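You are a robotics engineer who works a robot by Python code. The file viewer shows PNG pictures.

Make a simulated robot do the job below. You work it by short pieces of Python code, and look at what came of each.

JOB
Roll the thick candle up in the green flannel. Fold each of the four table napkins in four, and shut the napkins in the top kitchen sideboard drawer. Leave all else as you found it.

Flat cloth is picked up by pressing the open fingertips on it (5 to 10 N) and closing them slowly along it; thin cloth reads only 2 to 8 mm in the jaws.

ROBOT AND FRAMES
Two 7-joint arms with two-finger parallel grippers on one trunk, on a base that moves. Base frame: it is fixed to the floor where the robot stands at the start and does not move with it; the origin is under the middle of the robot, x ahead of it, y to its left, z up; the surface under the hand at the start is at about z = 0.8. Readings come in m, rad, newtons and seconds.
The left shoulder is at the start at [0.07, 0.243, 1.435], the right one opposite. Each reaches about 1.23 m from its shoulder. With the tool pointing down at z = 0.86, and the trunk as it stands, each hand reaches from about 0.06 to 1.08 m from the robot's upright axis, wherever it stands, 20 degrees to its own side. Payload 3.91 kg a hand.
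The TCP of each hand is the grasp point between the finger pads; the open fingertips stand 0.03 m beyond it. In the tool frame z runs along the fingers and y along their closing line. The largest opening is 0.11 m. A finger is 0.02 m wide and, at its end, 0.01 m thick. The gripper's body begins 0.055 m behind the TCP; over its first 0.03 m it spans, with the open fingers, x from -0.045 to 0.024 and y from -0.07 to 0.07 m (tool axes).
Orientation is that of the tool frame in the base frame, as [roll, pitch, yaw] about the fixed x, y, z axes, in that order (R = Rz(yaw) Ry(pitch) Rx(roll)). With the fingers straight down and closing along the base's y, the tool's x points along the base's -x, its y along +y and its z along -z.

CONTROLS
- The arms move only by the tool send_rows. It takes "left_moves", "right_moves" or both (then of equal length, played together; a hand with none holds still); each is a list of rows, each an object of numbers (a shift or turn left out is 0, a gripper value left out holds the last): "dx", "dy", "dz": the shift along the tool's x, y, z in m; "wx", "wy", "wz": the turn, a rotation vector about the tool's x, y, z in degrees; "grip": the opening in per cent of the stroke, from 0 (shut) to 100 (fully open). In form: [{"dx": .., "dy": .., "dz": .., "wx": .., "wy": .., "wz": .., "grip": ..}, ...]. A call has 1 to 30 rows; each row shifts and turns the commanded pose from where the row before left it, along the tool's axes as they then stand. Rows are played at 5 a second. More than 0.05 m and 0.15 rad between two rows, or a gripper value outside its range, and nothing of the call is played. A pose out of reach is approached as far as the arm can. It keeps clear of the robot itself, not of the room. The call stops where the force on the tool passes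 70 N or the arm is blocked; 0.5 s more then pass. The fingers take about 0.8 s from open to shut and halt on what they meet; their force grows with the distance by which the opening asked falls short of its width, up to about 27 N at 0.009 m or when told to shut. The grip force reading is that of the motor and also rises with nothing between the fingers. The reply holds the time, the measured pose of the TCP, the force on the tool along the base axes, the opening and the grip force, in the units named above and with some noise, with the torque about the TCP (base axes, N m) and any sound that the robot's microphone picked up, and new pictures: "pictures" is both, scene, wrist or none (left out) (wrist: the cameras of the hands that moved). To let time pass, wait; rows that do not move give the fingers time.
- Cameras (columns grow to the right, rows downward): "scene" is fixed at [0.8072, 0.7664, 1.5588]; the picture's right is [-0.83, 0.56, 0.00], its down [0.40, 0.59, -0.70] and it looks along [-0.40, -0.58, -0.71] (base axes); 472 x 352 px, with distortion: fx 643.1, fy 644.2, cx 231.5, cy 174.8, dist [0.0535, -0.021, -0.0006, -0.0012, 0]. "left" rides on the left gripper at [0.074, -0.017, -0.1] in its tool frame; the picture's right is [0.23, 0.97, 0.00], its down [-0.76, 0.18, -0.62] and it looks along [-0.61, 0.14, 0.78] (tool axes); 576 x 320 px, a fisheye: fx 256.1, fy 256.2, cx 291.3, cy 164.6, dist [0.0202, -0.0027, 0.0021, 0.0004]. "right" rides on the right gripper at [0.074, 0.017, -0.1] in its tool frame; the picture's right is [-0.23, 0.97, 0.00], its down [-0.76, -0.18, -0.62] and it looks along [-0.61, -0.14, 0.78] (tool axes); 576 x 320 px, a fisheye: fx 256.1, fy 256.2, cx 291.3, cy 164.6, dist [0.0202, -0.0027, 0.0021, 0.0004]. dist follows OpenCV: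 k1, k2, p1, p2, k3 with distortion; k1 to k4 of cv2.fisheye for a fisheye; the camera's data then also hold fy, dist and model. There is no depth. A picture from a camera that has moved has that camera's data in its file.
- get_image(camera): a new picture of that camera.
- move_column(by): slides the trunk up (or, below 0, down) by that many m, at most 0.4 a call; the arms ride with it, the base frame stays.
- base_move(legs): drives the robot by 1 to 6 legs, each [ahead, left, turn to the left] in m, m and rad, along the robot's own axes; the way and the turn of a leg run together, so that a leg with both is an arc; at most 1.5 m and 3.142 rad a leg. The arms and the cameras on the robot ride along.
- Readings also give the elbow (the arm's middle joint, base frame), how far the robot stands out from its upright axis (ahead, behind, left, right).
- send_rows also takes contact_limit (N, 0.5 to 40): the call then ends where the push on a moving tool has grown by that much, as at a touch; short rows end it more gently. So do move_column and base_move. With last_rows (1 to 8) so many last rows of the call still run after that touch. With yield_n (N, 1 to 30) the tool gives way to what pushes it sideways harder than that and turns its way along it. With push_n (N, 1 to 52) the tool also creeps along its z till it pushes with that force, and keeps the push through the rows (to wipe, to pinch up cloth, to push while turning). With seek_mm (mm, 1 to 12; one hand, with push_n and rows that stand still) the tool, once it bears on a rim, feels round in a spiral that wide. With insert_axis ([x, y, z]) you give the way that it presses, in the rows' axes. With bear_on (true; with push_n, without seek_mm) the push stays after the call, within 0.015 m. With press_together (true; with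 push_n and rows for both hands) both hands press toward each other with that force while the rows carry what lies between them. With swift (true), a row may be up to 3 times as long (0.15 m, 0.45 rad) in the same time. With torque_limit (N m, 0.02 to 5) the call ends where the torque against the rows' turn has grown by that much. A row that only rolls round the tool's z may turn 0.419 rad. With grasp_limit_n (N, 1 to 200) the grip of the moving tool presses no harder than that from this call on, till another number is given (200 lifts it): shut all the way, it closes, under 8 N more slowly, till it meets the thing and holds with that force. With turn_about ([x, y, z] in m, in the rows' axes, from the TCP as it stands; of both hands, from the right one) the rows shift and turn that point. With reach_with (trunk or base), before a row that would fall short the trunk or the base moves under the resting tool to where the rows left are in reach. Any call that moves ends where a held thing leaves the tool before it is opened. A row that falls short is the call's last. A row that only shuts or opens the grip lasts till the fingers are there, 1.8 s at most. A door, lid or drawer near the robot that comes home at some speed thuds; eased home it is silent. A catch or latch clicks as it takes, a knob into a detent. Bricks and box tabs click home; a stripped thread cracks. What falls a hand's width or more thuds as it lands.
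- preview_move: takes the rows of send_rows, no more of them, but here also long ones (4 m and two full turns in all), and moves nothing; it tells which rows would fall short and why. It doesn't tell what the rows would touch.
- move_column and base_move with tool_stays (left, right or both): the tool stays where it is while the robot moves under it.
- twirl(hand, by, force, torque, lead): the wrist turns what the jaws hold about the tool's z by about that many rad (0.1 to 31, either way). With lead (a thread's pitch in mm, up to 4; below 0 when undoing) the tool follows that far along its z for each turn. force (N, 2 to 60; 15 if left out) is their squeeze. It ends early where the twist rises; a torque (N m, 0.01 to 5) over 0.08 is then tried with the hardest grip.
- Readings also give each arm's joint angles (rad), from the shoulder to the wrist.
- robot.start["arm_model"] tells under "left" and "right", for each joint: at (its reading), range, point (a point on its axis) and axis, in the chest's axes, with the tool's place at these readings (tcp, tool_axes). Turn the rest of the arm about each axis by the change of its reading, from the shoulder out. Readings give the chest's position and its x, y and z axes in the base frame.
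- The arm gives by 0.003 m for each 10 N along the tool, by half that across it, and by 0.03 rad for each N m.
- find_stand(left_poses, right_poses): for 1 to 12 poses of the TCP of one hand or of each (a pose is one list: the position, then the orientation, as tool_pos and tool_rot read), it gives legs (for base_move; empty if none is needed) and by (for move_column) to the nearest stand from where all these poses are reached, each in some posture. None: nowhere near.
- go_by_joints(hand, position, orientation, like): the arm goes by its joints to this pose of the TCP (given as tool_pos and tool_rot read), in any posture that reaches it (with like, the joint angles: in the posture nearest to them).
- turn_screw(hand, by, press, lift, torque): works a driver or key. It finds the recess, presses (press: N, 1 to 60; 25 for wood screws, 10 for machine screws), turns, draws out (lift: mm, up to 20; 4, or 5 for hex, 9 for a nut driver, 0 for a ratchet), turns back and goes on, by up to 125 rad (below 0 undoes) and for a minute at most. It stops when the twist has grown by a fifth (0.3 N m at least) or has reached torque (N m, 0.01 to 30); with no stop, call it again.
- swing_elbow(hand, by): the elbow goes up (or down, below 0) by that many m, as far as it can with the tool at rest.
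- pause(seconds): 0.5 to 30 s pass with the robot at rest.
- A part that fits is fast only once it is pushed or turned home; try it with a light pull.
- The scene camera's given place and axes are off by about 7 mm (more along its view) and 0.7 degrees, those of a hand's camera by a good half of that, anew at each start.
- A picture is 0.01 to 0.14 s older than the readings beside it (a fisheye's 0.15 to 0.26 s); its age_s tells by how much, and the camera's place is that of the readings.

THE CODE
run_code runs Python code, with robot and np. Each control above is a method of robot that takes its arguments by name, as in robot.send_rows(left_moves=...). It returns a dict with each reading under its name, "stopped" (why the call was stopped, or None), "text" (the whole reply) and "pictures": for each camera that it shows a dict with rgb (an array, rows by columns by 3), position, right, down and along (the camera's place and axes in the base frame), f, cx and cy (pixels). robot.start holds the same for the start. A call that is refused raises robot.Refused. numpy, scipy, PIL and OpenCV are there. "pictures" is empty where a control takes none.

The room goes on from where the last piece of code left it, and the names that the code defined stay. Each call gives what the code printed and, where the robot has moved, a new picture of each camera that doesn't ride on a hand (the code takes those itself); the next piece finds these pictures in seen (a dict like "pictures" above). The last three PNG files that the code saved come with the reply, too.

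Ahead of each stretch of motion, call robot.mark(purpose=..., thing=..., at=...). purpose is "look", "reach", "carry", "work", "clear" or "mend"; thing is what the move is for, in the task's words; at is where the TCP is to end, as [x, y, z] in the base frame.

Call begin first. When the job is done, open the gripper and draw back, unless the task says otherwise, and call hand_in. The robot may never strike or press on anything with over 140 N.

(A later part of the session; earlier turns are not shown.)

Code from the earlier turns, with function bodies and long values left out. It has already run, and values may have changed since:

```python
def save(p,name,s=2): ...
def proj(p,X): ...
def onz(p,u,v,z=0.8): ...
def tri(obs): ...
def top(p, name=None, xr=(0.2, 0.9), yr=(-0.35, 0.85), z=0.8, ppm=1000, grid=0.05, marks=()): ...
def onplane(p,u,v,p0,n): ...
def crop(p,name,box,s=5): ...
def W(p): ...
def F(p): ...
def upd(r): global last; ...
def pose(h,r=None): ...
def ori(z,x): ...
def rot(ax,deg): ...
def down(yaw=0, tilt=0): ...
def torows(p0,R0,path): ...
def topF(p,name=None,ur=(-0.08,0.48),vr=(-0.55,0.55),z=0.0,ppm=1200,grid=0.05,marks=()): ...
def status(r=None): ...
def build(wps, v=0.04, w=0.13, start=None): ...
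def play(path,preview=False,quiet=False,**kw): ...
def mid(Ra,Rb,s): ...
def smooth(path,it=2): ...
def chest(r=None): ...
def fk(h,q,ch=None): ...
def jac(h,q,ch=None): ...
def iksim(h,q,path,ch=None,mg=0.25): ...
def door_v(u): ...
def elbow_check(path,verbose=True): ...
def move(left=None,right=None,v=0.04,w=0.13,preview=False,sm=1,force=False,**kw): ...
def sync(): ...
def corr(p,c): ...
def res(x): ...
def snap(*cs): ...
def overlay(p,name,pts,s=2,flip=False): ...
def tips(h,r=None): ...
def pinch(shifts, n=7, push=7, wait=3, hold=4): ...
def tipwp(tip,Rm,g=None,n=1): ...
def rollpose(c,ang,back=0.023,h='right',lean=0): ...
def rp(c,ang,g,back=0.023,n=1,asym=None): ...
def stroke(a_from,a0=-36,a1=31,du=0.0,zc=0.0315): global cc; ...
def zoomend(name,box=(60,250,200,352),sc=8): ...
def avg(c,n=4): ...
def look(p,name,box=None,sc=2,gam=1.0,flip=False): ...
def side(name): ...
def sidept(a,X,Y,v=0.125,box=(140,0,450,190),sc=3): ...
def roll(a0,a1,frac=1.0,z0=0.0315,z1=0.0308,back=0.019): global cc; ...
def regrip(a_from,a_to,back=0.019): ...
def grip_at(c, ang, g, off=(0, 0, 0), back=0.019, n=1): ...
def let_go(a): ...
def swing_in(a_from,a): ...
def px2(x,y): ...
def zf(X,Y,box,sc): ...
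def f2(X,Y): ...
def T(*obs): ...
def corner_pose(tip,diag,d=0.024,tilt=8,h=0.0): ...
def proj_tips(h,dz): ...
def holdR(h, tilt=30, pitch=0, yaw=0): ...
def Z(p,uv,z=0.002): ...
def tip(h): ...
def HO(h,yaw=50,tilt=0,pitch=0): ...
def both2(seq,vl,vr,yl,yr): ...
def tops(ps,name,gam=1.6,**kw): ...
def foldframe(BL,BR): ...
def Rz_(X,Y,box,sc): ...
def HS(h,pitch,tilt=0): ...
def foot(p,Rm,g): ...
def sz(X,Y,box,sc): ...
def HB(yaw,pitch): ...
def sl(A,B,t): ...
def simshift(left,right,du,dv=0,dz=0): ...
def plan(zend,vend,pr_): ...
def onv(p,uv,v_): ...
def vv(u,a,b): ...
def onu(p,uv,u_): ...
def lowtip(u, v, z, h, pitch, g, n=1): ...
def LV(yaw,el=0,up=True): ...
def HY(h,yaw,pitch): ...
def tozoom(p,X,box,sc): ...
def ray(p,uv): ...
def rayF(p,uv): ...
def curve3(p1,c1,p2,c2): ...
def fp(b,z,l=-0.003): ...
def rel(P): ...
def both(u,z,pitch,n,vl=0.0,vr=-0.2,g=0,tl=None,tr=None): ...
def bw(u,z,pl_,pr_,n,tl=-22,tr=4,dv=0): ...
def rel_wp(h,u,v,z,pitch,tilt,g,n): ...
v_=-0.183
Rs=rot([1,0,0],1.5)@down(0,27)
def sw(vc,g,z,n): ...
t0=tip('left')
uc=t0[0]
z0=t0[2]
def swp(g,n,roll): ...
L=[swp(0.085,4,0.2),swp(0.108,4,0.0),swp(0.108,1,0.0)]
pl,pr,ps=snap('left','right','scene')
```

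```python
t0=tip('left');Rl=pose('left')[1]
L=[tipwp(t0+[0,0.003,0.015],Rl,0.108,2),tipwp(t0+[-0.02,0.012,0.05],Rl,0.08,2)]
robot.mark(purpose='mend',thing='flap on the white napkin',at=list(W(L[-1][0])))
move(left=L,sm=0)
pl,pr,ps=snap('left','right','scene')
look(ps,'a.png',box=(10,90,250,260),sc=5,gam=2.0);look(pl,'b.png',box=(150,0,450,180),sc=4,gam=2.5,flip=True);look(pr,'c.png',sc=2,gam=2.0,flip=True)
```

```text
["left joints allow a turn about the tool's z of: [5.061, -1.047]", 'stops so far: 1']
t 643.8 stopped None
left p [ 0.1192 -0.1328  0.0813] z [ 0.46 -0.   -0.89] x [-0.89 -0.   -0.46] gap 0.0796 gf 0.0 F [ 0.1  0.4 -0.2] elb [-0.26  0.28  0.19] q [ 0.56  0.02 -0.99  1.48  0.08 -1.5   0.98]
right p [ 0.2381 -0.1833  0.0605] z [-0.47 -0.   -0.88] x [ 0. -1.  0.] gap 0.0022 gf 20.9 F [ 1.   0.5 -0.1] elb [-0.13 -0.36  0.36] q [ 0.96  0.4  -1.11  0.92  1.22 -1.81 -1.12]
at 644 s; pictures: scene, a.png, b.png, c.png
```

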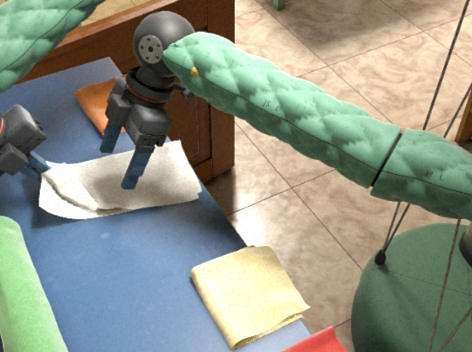

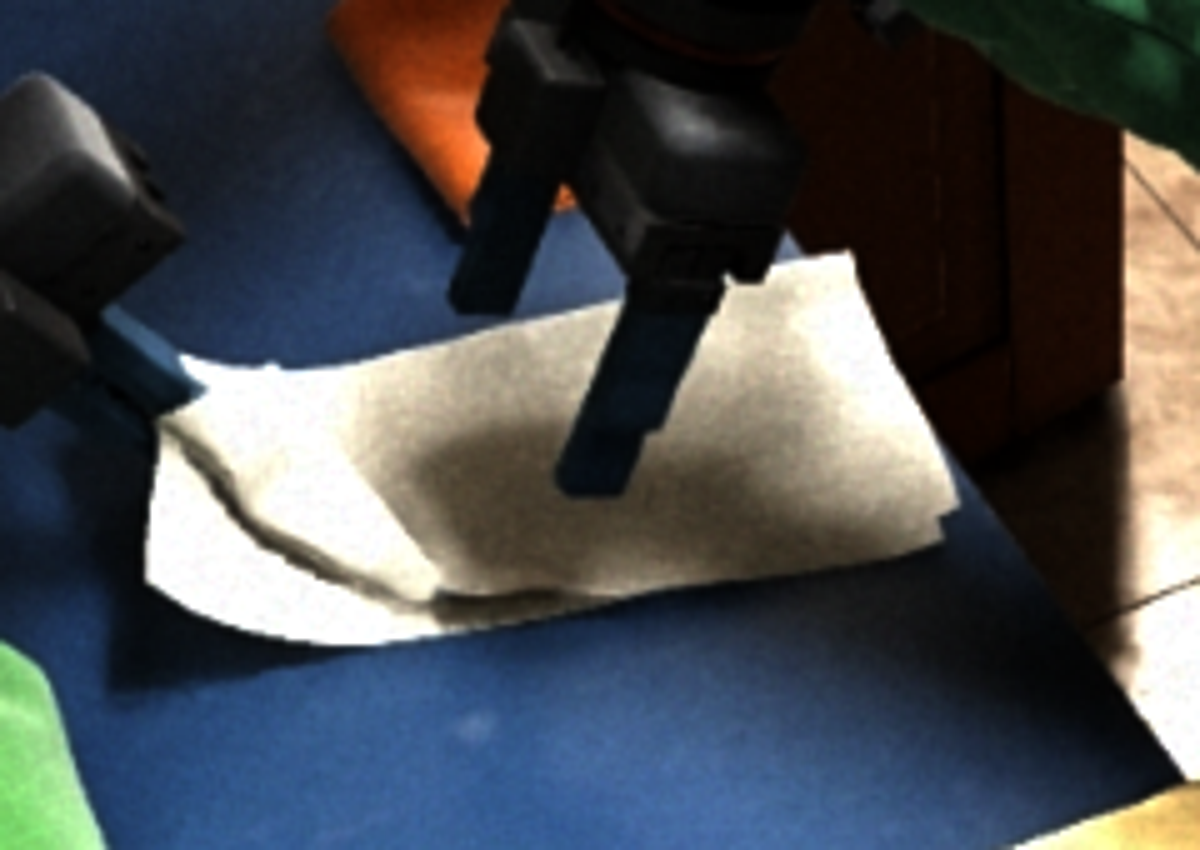

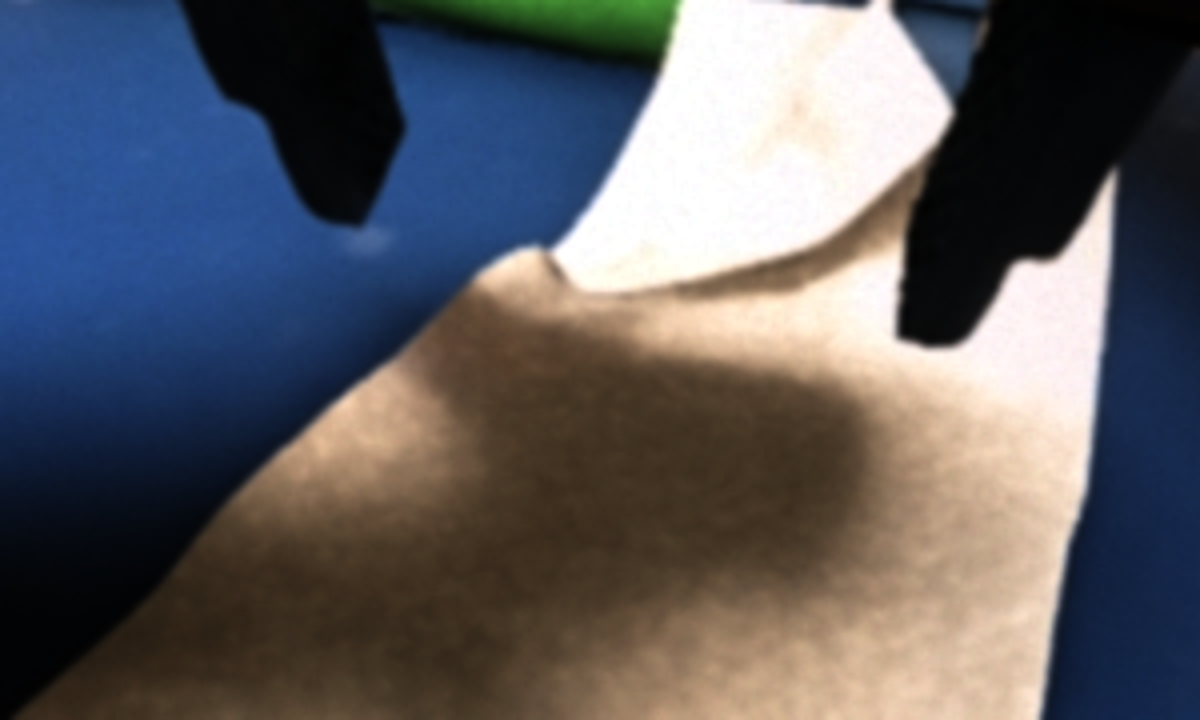

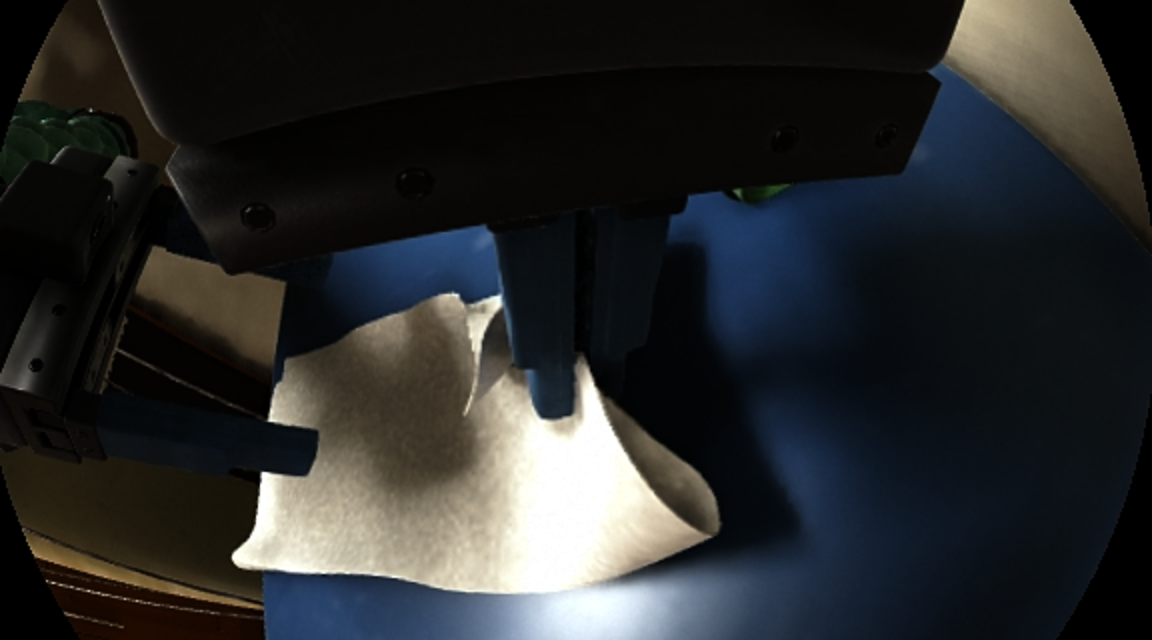

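```python
bl=(150,0,450,180)
T((pr,f2(466,414)),(pl,zf(950,110,bl,4)))
T((pr,f2(464,305)),(pl,zf(575,290,bl,4)))
T((pr,f2(452,294)),(pl,zf(535,247,bl,4)))
print('hem');curve3(pl,[zf(*x,bl,4) for x in [(920,160),(830,235),(740,270),(660,287)]],pr,[f2(*x) for x in [(466,414),(472,390),(473,360),(469,330),(464,305)]])
print('top edge');curve3(pl,[zf(*x,bl,4) for x in [(925,65),(895,18)]],pr,[f2(*x) for x in [(466,414),(476,385),(481,350),(490,322),(503,308)]])
print('lower corner',onv(ps,sz(148,580,(10,90,250,260),5),-0.115),onv(ps,sz(148,580,(10,90,250,260),5),-0.125))
look(pr,'a.png',box=(280,85,370,190),sc=10,gam=1.3,flip=True);look(pl,'b.png',box=(170,90,340,220),sc=7,gam=3,flip=True)
```

```text
[ 0.2045 -0.1889  0.0535] [[np.float64(-0.0), np.float64(-0.4)], [np.float64(0.2), np.float64(0.2)]]
[ 0.1819 -0.1142  0.0097] [[np.float64(-1.0), np.float64(-5.5)], [np.float64(3.4), np.float64(4.4)]]
[ 0.1808 -0.1073  0.0168] [[np.float64(-0.4), np.float64(-1.6)], [np.float64(1.0), np.float64(1.3)]]
hem
[219.4 139.4] []
[241.9 120.6] [([0.1889, -0.1686, 0.0276], 0.0)]
[264.4 111.9] [([0.1852, -0.1516, 0.0173], 0.3)]
[284.4 107.6] [([0.183, -0.1356, 0.0105], 0.1)]
top edge
[218.1 163.1] [([0.2129, -0.1829, 0.059], 0.5)]
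[225.6 174.9] [([0.2222, -0.1753, 0.0649], 0.3)]
lower corner [ 0.2608 -0.115   0.0587] [ 0.2601 -0.125   0.0486]
at 644 s; pictures: a.png, b.png
```

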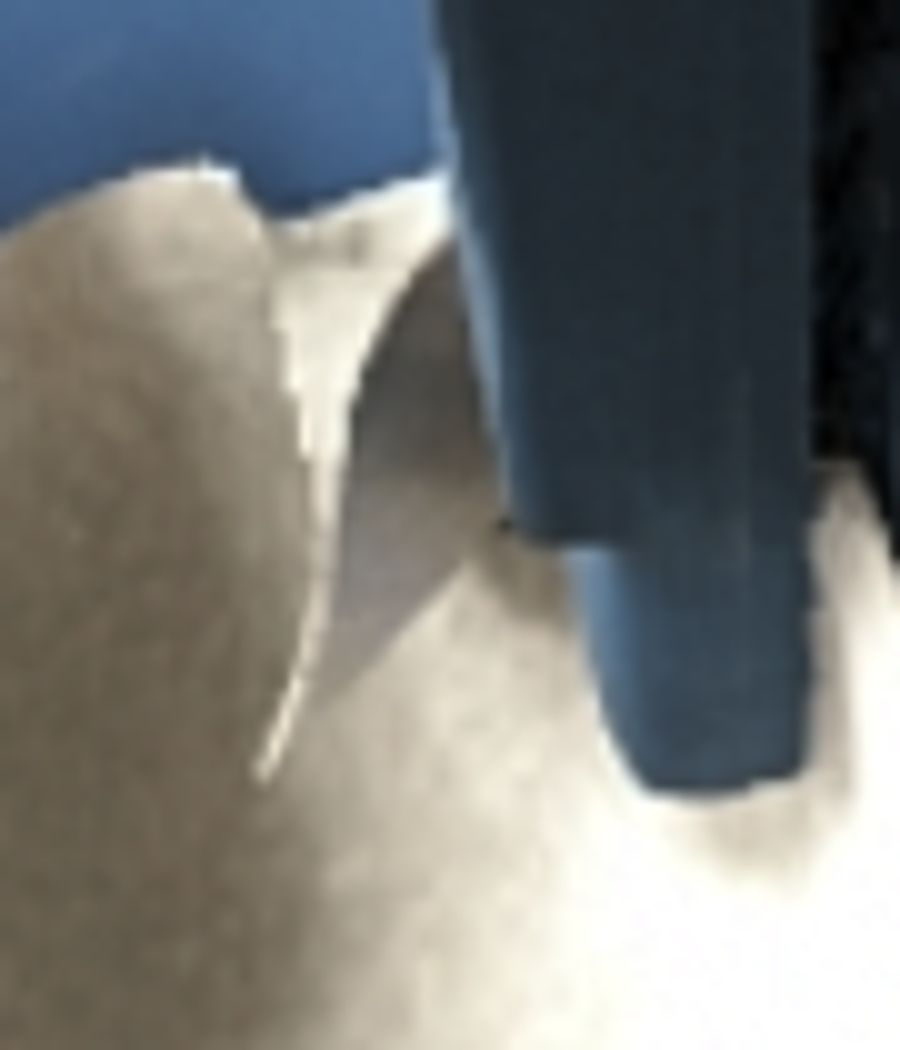

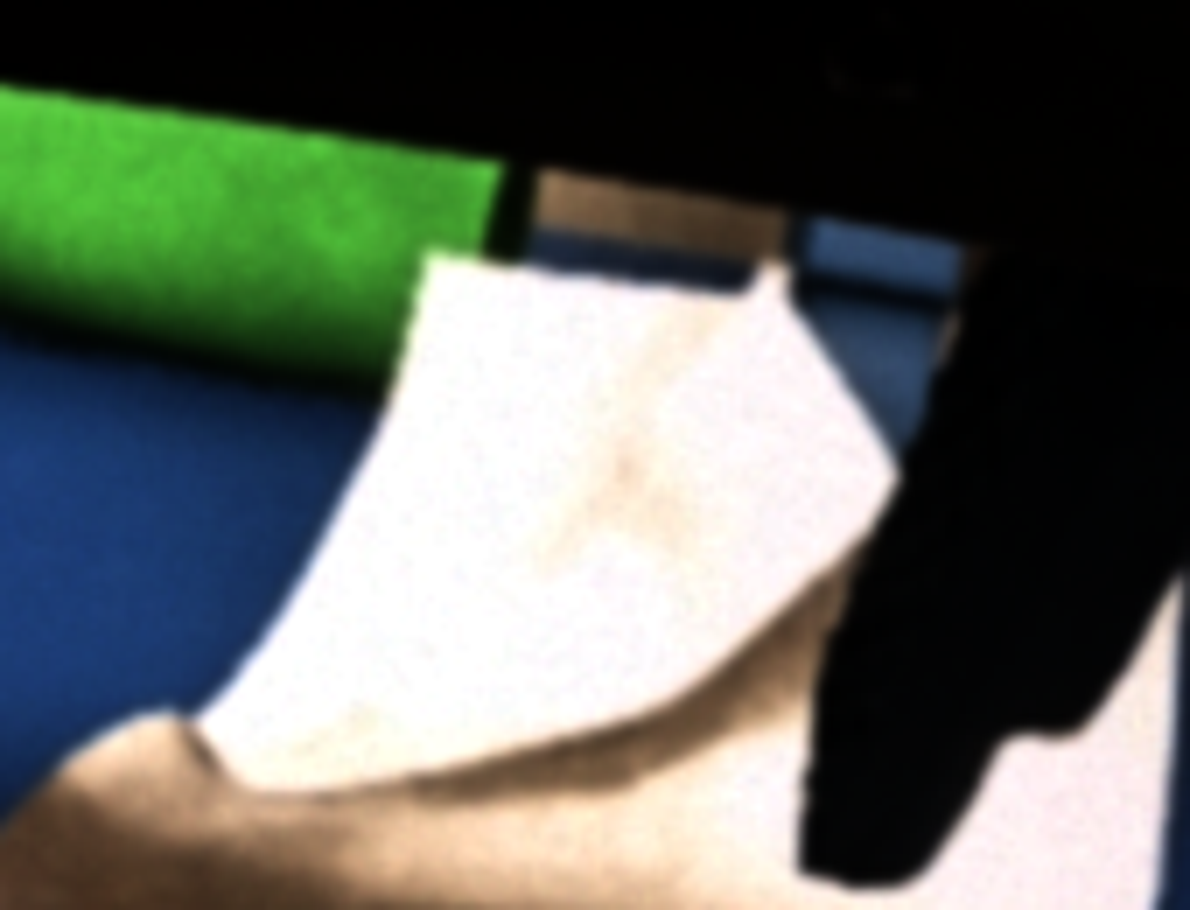

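```python
L=[tipwp([0.15,-0.185,0.05],down(0,40),0.004,4),tipwp([0.198,-0.207,0.023],down(0,46),0.004,4),tipwp([0.202,-0.17,0.021],down(0,47),0.004,4),tipwp([0.208,-0.135,0.024],down(0,49),0.004,4)]
move(left=L,preview=True,sm=0)
```

```text
left elbow clearance 0.57 at [-0.24  0.28  0.2 ] end [-0.24  0.28  0.2 ] minz 0.19 q_end [ 0.6   0.02 -1.09  1.3  -0.24 -1.16  1.17] least margin j2 0.30
16 rows: every row is in reach
at 644 s; pictures: scene
```

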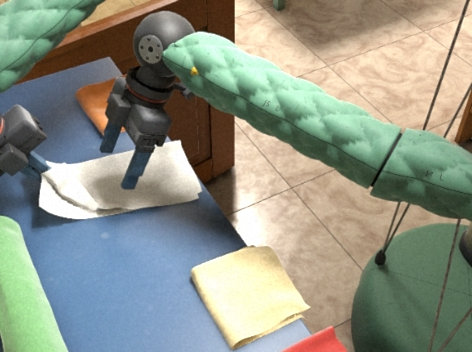

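```python
robot.mark(purpose='mend',thing='flap on the white napkin',at=list(W(L[-1][0])))
move(left=L,sm=0)
pl,pr,ps=snap('left','right','scene')
look(ps,'a.png',box=(10,120,170,240),sc=7,gam=2.0);look(pl,'b.png',box=(150,0,450,180),sc=4,gam=2.5,flip=True);look(pr,'c.png',box=(200,0,440,220),sc=4,gam=1.5,flip=True)
```

```text
["left joints allow a turn about the tool's z of: [5.236, -1.222]", 'stops so far: 1']
t 647.7 stopped None
left p [ 0.1856 -0.1357  0.0441] z [ 0.75 -0.   -0.66] x [-0.66 -0.01 -0.75] gap 0.0048 gf 0.0 F [0.5 0.4 0.6] elb [-0.24  0.28  0.2 ] q [ 0.6   0.02 -1.1   1.32 -0.24 -1.18  1.18]
right p [ 0.2383 -0.1834  0.0604] z [-0.47 -0.   -0.88] x [ 0. -1.  0.] gap 0.0022 gf 21.2 F [0.8 0.8 0.2] elb [-0.13 -0.36  0.36] q [ 0.96  0.4  -1.11  0.92  1.22 -1.81 -1.12]
at 648 s; pictures: scene, a.png, b.png, c.png
```

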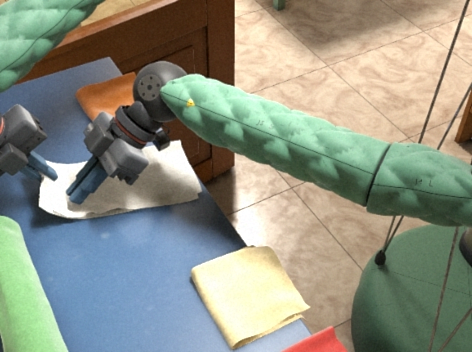

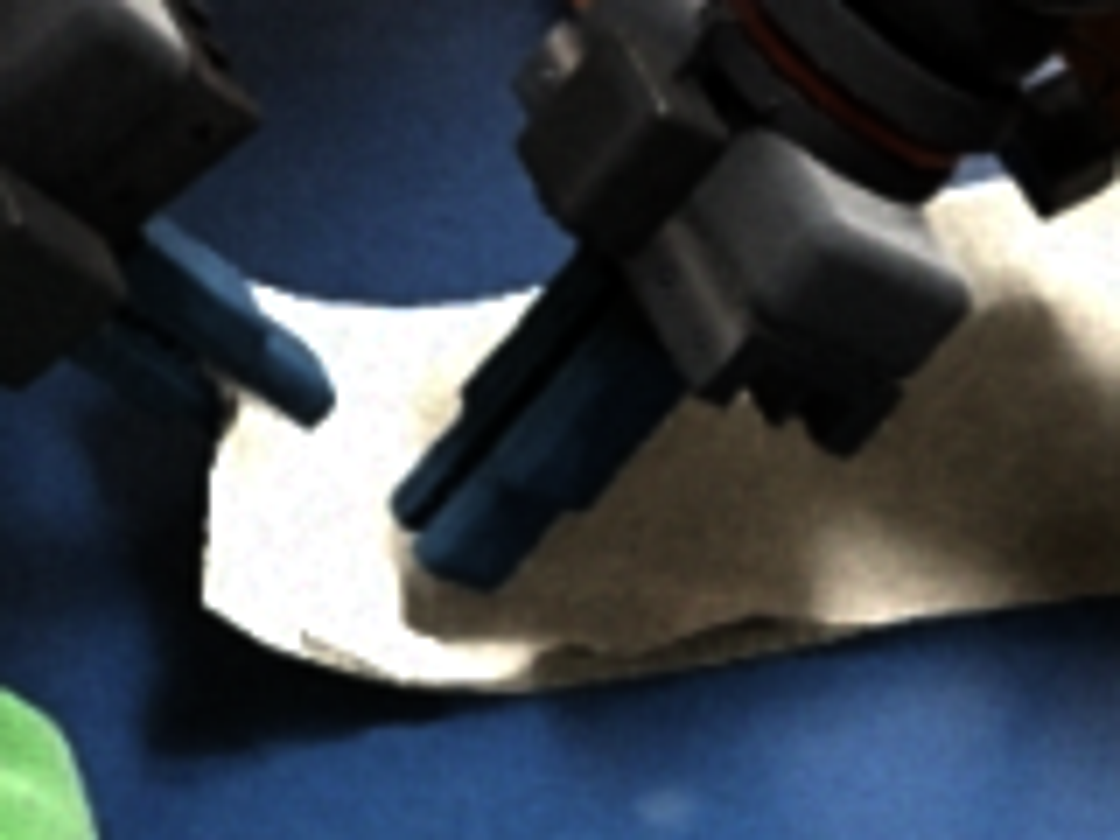

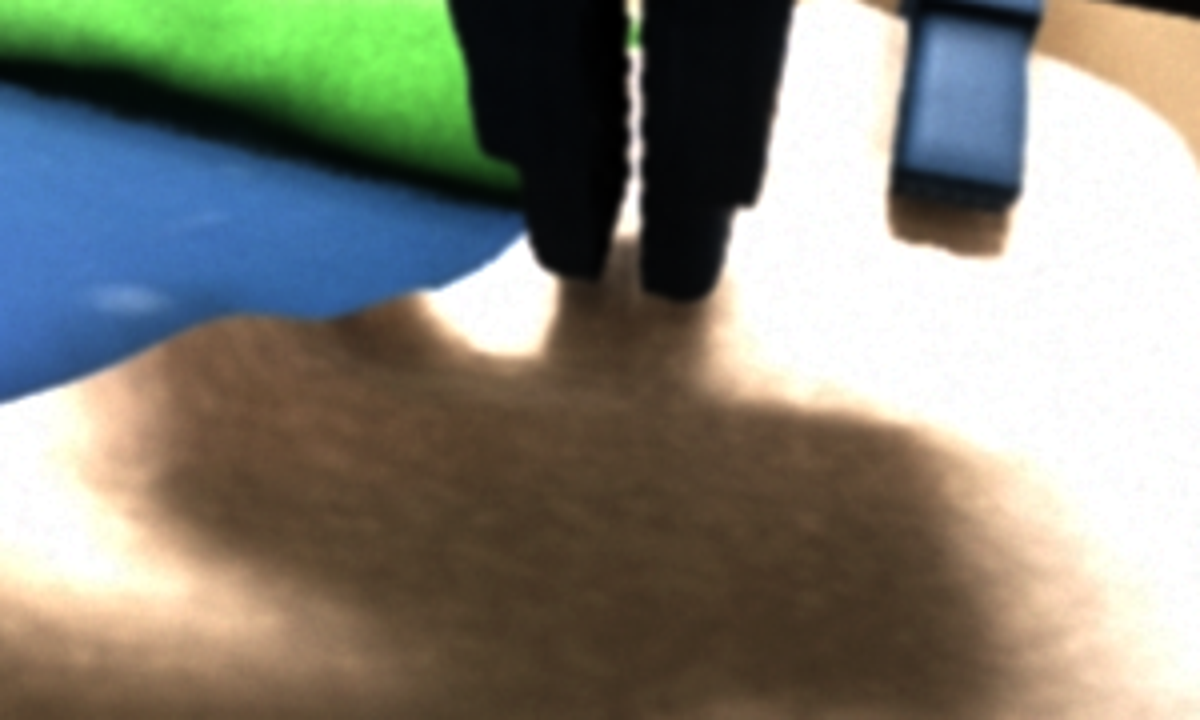

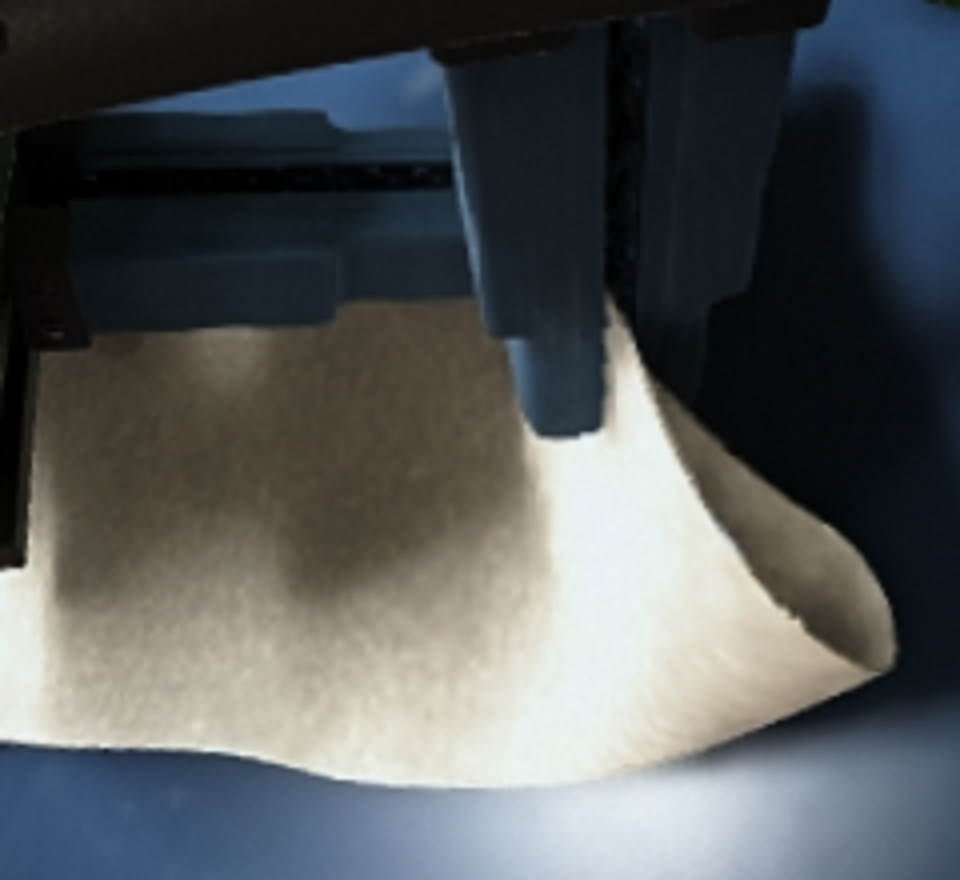

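```python
Rs=down(0,30)
L=[tipwp([0.17,-0.135,0.04],down(0,44),0.004,2),tipwp([0.09,-0.14,0.03],down(0,35),0.004,3),tipwp([0.06,-0.143,0.012],Rs,0.004,2)]
robot.mark(purpose='mend',thing='white napkin',at=list(W(L[-1][0]+[0,-0.035,-0.005])))
move(left=L,quiet=True)
ps0,=snap('scene')
move(left=[tipwp([0.06,-0.143,0.011],Rs,0.004,4),tipwp([0.059,-0.161,0.011],Rs,0.004,4)],sm=0,push_n=2.5);sync()
pl,pr,ps=snap('left','right','scene')
tops([ps0,ps,pr],'c.png',gam=2.5,ur=(-0.04,0.27),vr=(-0.27,-0.05),ppm=2100,z=0.004)
```

```text
["left joints allow a turn about the tool's z of: [5.236, -0.873]", 'stops so far: 1']
  off left [ 0.0043 -0.0003 -0.0048] 0.008
   ["left joints allow a turn about the tool's z of: [5.236, -0.698]", 'stops so far: 1']
t 651.8 stopped None
left p [ 0.0483 -0.1613  0.0322] z [ 0.5   0.01 -0.87] x [-0.87 -0.   -0.5 ] gap 0.004 gf 0.1 F [-0.2  0.8  2. ] elb [-0.3   0.28  0.16] q [ 0.48  0.01 -1.08  1.5  -0.04 -1.47  1.08]
right p [ 0.2383 -0.1832  0.0604] z [-0.47 -0.   -0.88] x [ 0. -1.  0.] gap 0.0022 gf 21.2 F [ 0.9  0.7 -0.1] elb [-0.13 -0.36  0.36] q [ 0.96  0.4  -1.11  0.92  1.22 -1.81 -1.12]
at 652 s; pictures: scene, c.png
```

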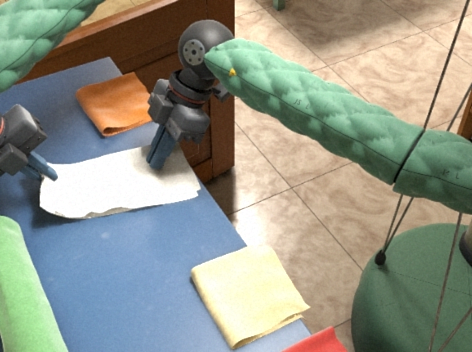

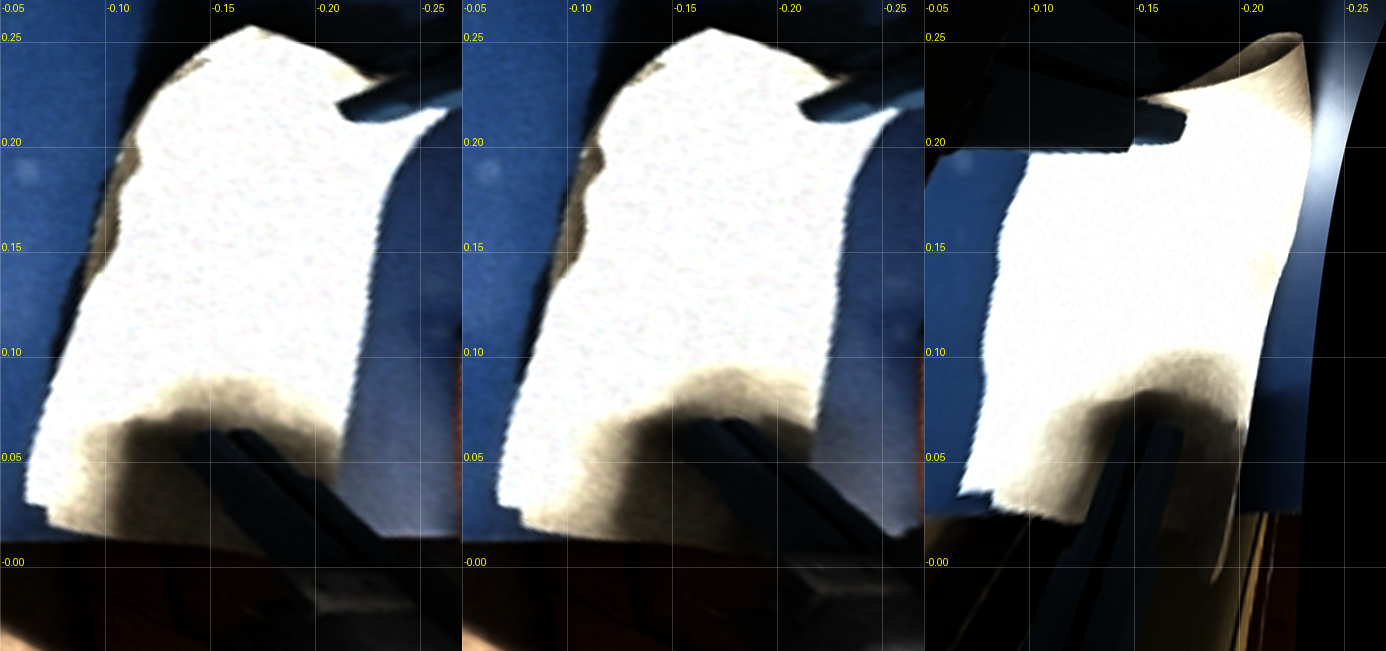

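```python
t0=tip('left')
move(left=[tipwp(t0+[-0.003,-0.032,0],rot([0,0,1],4)@Rs,0.004,7)],sm=0,push_n=2.5);sync()
pl,pr,ps=snap('left','right','scene')
tops([ps,pr,pl],'c.png',gam=2.5,ur=(-0.04,0.27),vr=(-0.27,-0.05),ppm=2100,z=0.004)
```

```text
["left joints allow a turn about the tool's z of: [5.236, -0.524]", 'stops so far: 1']
t 653.6 stopped None
left p [ 0.0455 -0.1948  0.0321] z [ 0.5   0.03 -0.87] x [-0.86 -0.06 -0.5 ] gap 0.004 gf 0.0 F [0.4 1.4 3.2] elb [-0.3   0.24  0.16] q [ 0.48 -0.06 -1.08  1.44 -0.09 -1.49  1.14]
right p [ 0.2384 -0.1834  0.0602] z [-0.47 -0.   -0.88] x [ 0. -1.  0.] gap 0.0022 gf 21.0 F [1.  0.5 0. ] elb [-0.13 -0.36  0.36] q [ 0.96  0.4  -1.12  0.92  1.22 -1.81 -1.12]
at 654 s; pictures: scene, c.png
```

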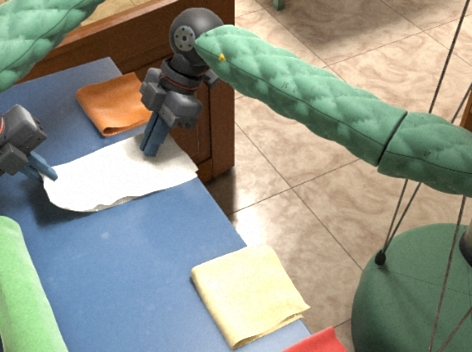

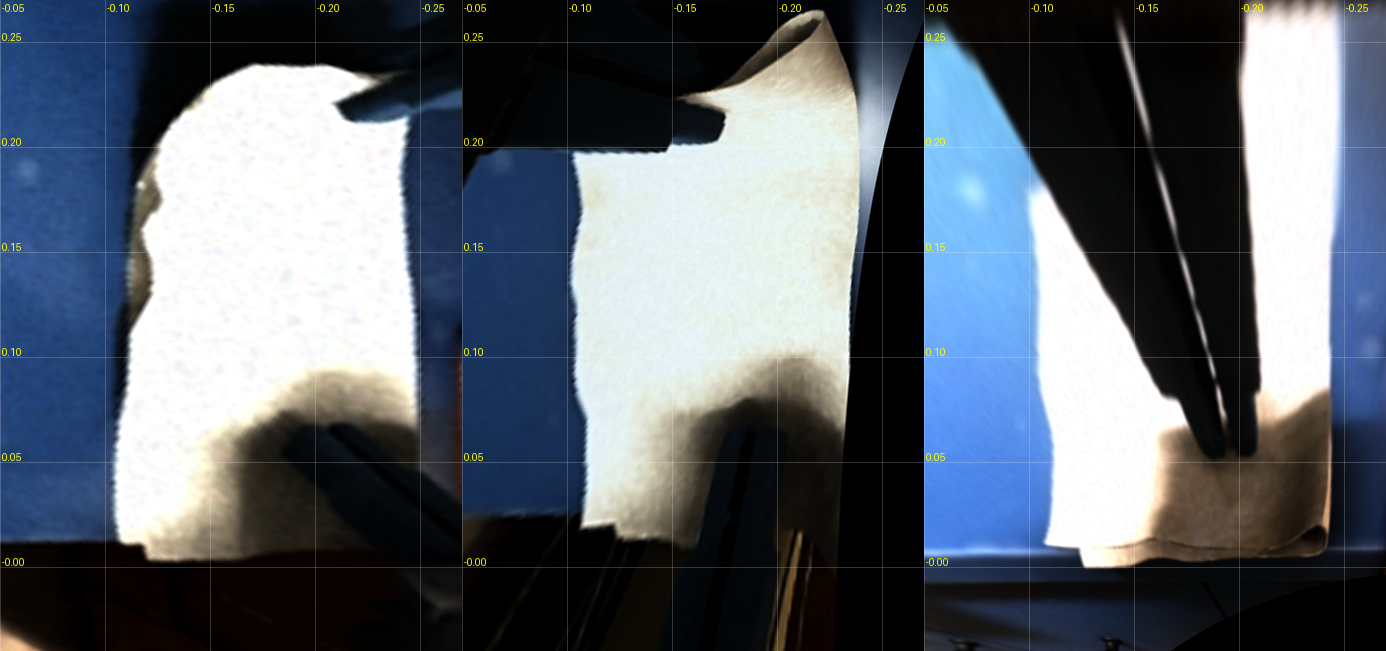

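```python
t0=tip('left');Rl=pose('left')[1]
move(left=[tipwp(t0+[-0.013,0,0],Rl,0.004,3)],right=[tipwp([0.212,v_,0.035],HS('right',-24),None,3)],sm=0)
L=[tipwp(t0+[-0.018,0.002,0.03],Rl,0.006,2),tipwp([-0.02,-0.09,0.07],sl(Rl,HS('left',80),0.4),0.025,4),tipwp([-0.06,0.03,0.04],sl(Rl,HS('left',80),0.8),0.05,4),tipwp([-0.065,0.12,0.015],HS('left',88),0.06,4)]
robot.mark(purpose='clear',thing='white napkin',at=list(W(L[-1][0])))
move(left=L,preview=True)
move(left=L)
pl,pr,ps=snap('left','right','scene')
tops([ps,pr],'c.png',gam=2.5,ur=(-0.04,0.27),vr=(-0.29,-0.05),ppm=2100,z=0.004);look(ps,'a.png',box=(30,100,230,230),sc=6,gam=2.0);look(pl,'b.png',sc=2,gam=1.5,flip=True)
```

```text
["left joints allow a turn about the tool's z of: [5.236, -0.524]", "right joints allow a turn about the tool's z of: [4.189, -1.92]", 'stops so far: 1']
t 654.7 stopped None
left p [ 0.032  -0.1948  0.032 ] z [ 0.5   0.03 -0.87] x [-0.86 -0.06 -0.5 ] gap 0.004 gf 0.1 F [0.6 0.4 3.6] elb [-0.31  0.24  0.16] q [ 0.46 -0.05 -1.08  1.46 -0.1  -1.5   1.15]
right p [ 0.2239 -0.1825  0.0622] z [-0.41  0.   -0.91] x [-0. -1. -0.] gap 0.0022 gf 21.1 F [0.7 0.8 0.5] elb [-0.15 -0.39  0.35] q [ 0.92  0.45 -1.1   1.04  1.2  -1.77 -1.06]
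   left elbow clearance 0.30 at [-0.24  0.55  0.28] end [-0.24  0.55  0.28] minz 0.16 q_end [ 0.76  0.55 -2.    1.83 -0.92 -1.68  0.48] least margin j6 0.26
18 rows: every row is in reach
   ["left joints allow a turn about the tool's z of: [3.84, -2.618]", 'stops so far: 1']
t 659.5 stopped None
left p [-0.0964  0.1195  0.0152] z [ 1.    0.   -0.03] x [-0.  1.  0.] gap 0.0598 gf 0.1 F [1.1 1.3 1.1] elb [-0.24  0.55  0.27] q [ 0.76  0.53 -2.02  1.84 -0.92 -1.72  0.47]
right p [ 0.2237 -0.1823  0.0627] z [-0.41  0.   -0.91] x [-0. -1. -0.] gap 0.0022 gf 20.9 F [0.5 1.  0.5] elb [-0.15 -0.39  0.35] q [ 0.92  0.45 -1.1   1.04  1.2  -1.77 -1.07]
at 660 s; pictures: scene, c.png, a.png, b.png
```

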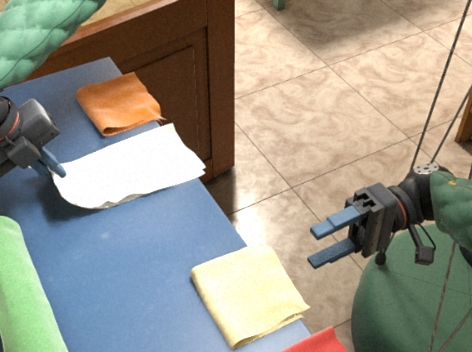

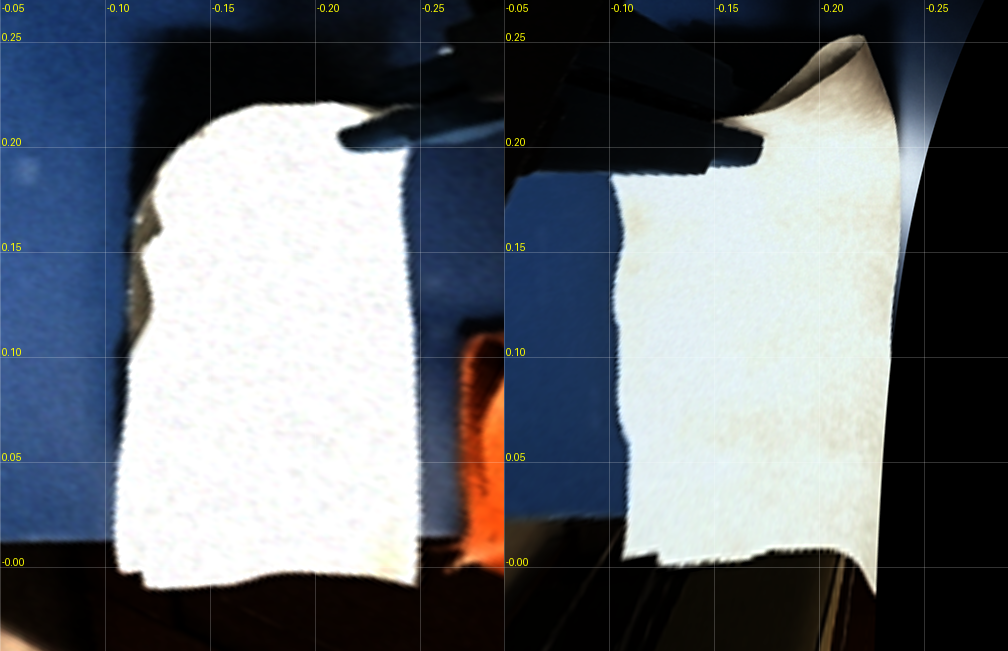

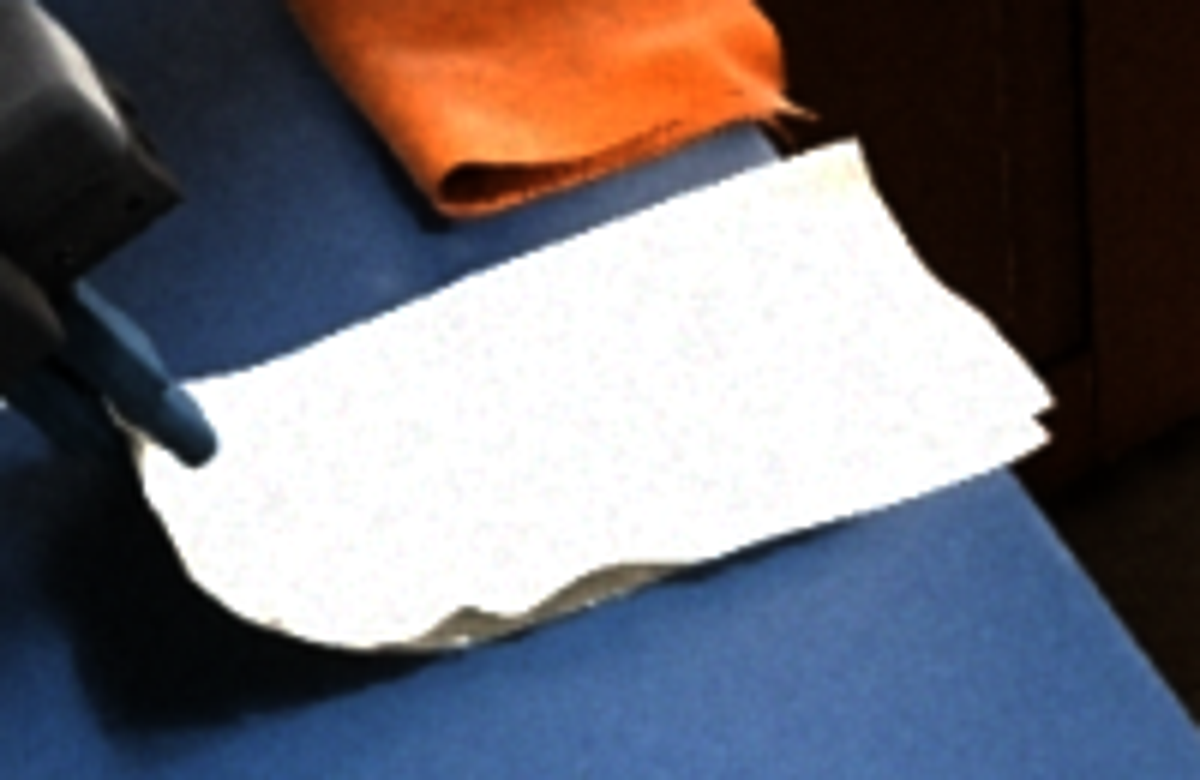

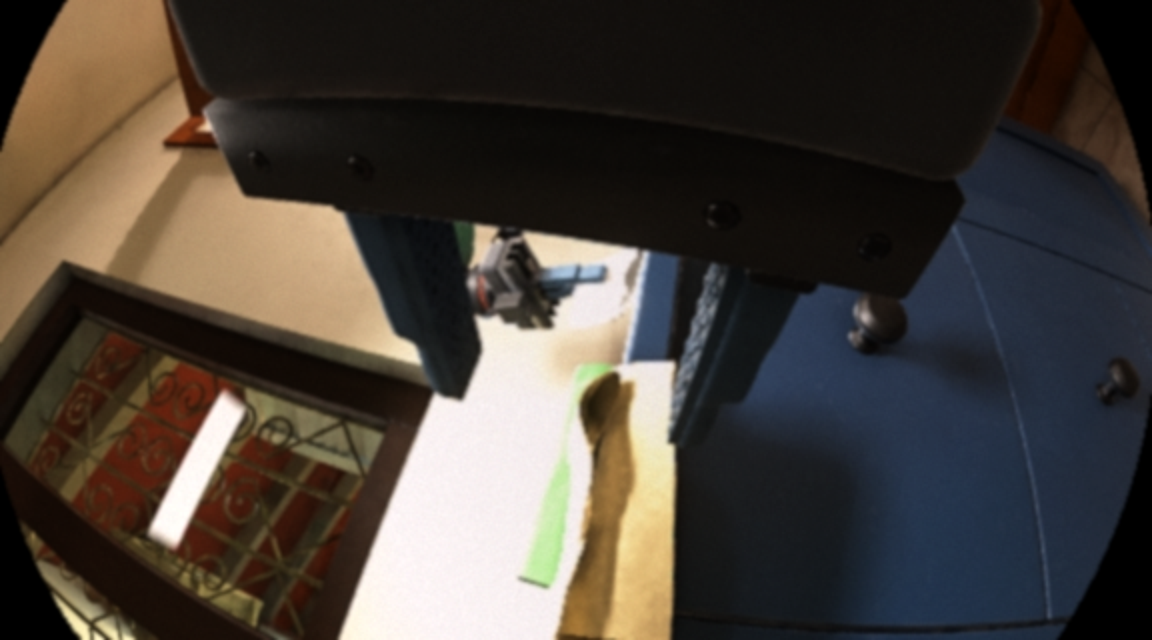

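```python
Fo=[tipwp([u,vv,z],HS('right',p_),None,n) for u,vv,z,p_,n in [(0.184,-0.183,0.078,-11,3),(0.145,-0.183,0.106,0,3),(0.118,-0.182,0.10,9,2),(0.091,-0.18,0.079,24,2),(0.064,-0.179,0.055,43,2)]]
move(right=Fo,preview=True)
robot.mark(purpose='work',thing='white napkin, second fold',at=list(W((0.0,-0.183,0.03))))
move(right=Fo)
pl,pr,ps=snap('left','right','scene')
look(ps,'a.png',box=(70,80,250,220),sc=6,gam=2.0);look(pl,'b.png',box=(200,110,340,230),sc=7,gam=1.5,flip=True);look(pr,'c.png',sc=2,gam=1.5,flip=True)
```

```text
right elbow clearance 0.20 at [-0.35 -0.58  0.32] end [-0.37 -0.58  0.31] minz 0.31 q_end [ 0.48  0.87 -1.1   1.99  0.1  -1.09 -0.34] least margin j6 0.28
14 rows: every row is in reach
   ["right joints allow a turn about the tool's z of: [3.665, -3.665]", 'stops so far: 1']
t 662.8 stopped None
left p [-0.0967  0.1191  0.0155] z [ 1.    0.   -0.03] x [-0.  1.  0.] gap 0.0598 gf 0.1 F [1.3 1.  1.5] elb [-0.24  0.55  0.27] q [ 0.76  0.53 -2.02  1.83 -0.92 -1.71  0.47]
right p [ 0.0428 -0.1795  0.0765] z [ 0.69  0.   -0.73] x [-0. -1. -0.] gap 0.0022 gf 21.7 F [ 0.1  1.2 -0.1] elb [-0.38 -0.58  0.31] q [ 0.46  0.88 -1.09  2.    0.09 -1.09 -0.34]
at 663 s; pictures: scene, a.png, b.png, c.png
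```

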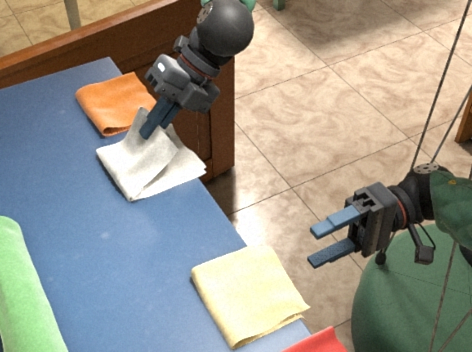

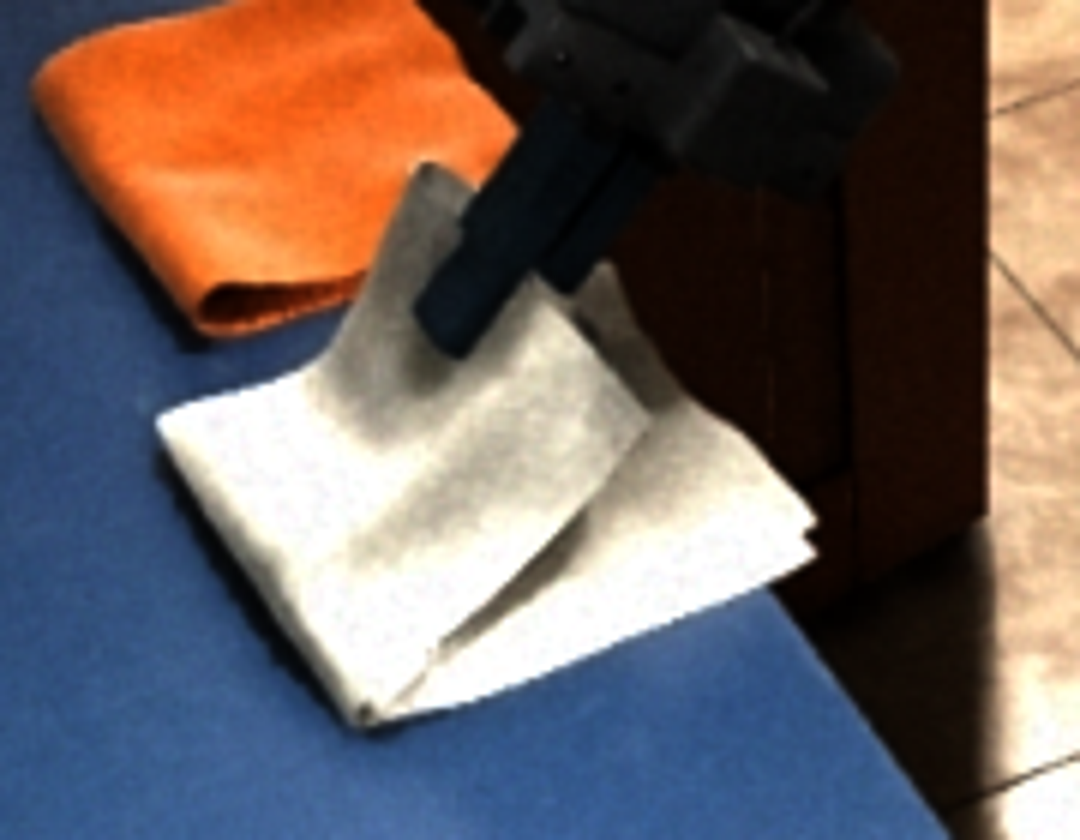

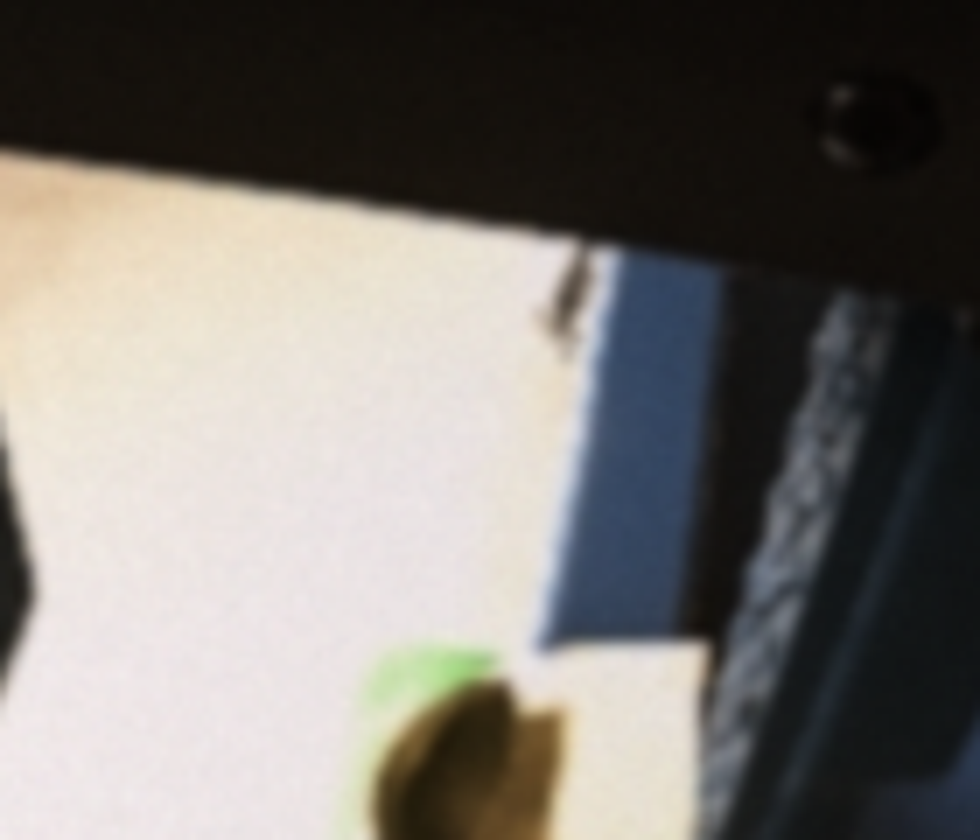

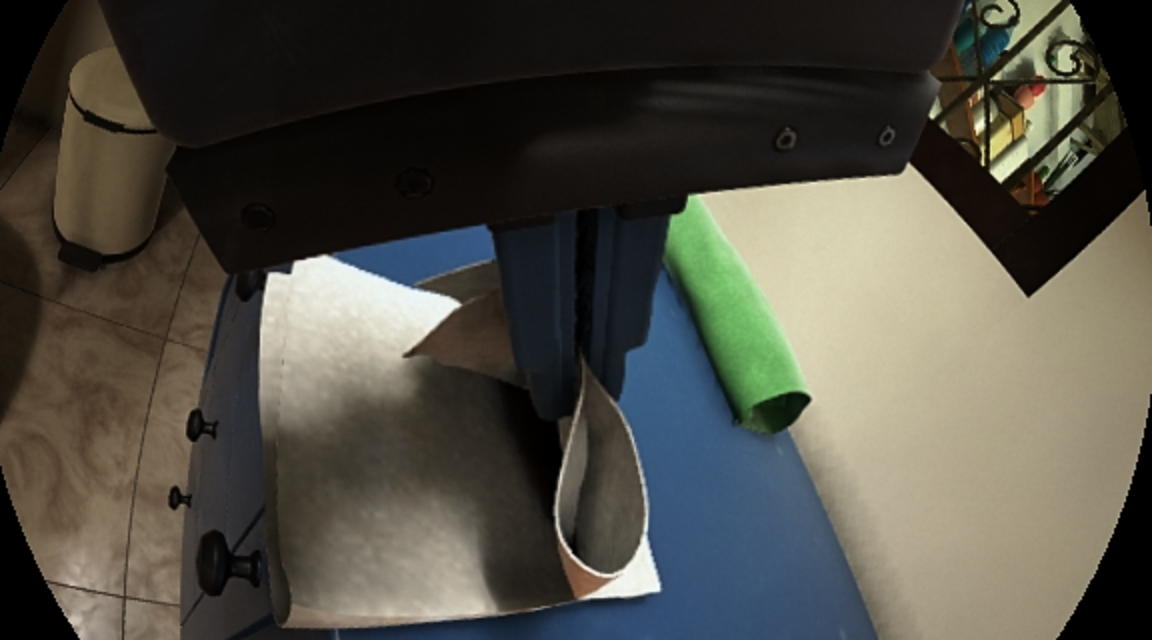

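```python
bs=(70,80,250,220);pr=avg('right',3)
T((pr,f2(415,287)),(ps,sz(652,415,bs,6)))
o,d_=rayF(pr,f2(403,356));p_,Rm=pose('right');g0=tip('right')-0.026*Rm[:,2]-0.01*Rm[:,0];print(g0)
for s in np.arange(0.11,0.19,0.01):
    P=o+s*d_;u_,w_=proj(ps,W(P));print(P.round(3),np.linalg.norm(P-g0).round(3),((u_-70+.5)*6).round(),((w_-80+.5)*6).round())
look(pr,'a.png',box=(290,100,400,210),sc=9,gam=0.8,flip=True)
print(tip('right'))
```

```text
[ 0.0255 -0.1438  0.041 ] [[np.float64(0.4), np.float64(0.3)], [np.float64(-0.2), np.float64(-0.0)]]
[ 0.0456 -0.1695  0.0736]
[ 0.009 -0.188  0.061] 0.043 632.0 246.0
[ 0.013 -0.182  0.054] 0.04 630.0 282.0
[ 0.017 -0.177  0.047] 0.04 627.0 318.0
[ 0.021 -0.171  0.04 ] 0.041 624.0 354.0
[ 0.025 -0.165  0.033] 0.046 622.0 390.0
[ 0.029 -0.159  0.026] 0.051 619.0 426.0
[ 0.033 -0.153  0.019] 0.058 617.0 463.0
[ 0.038 -0.147  0.012] 0.066 614.0 499.0
[ 0.0634 -0.1795  0.0547]
at 663 s; pictures: a.png
```

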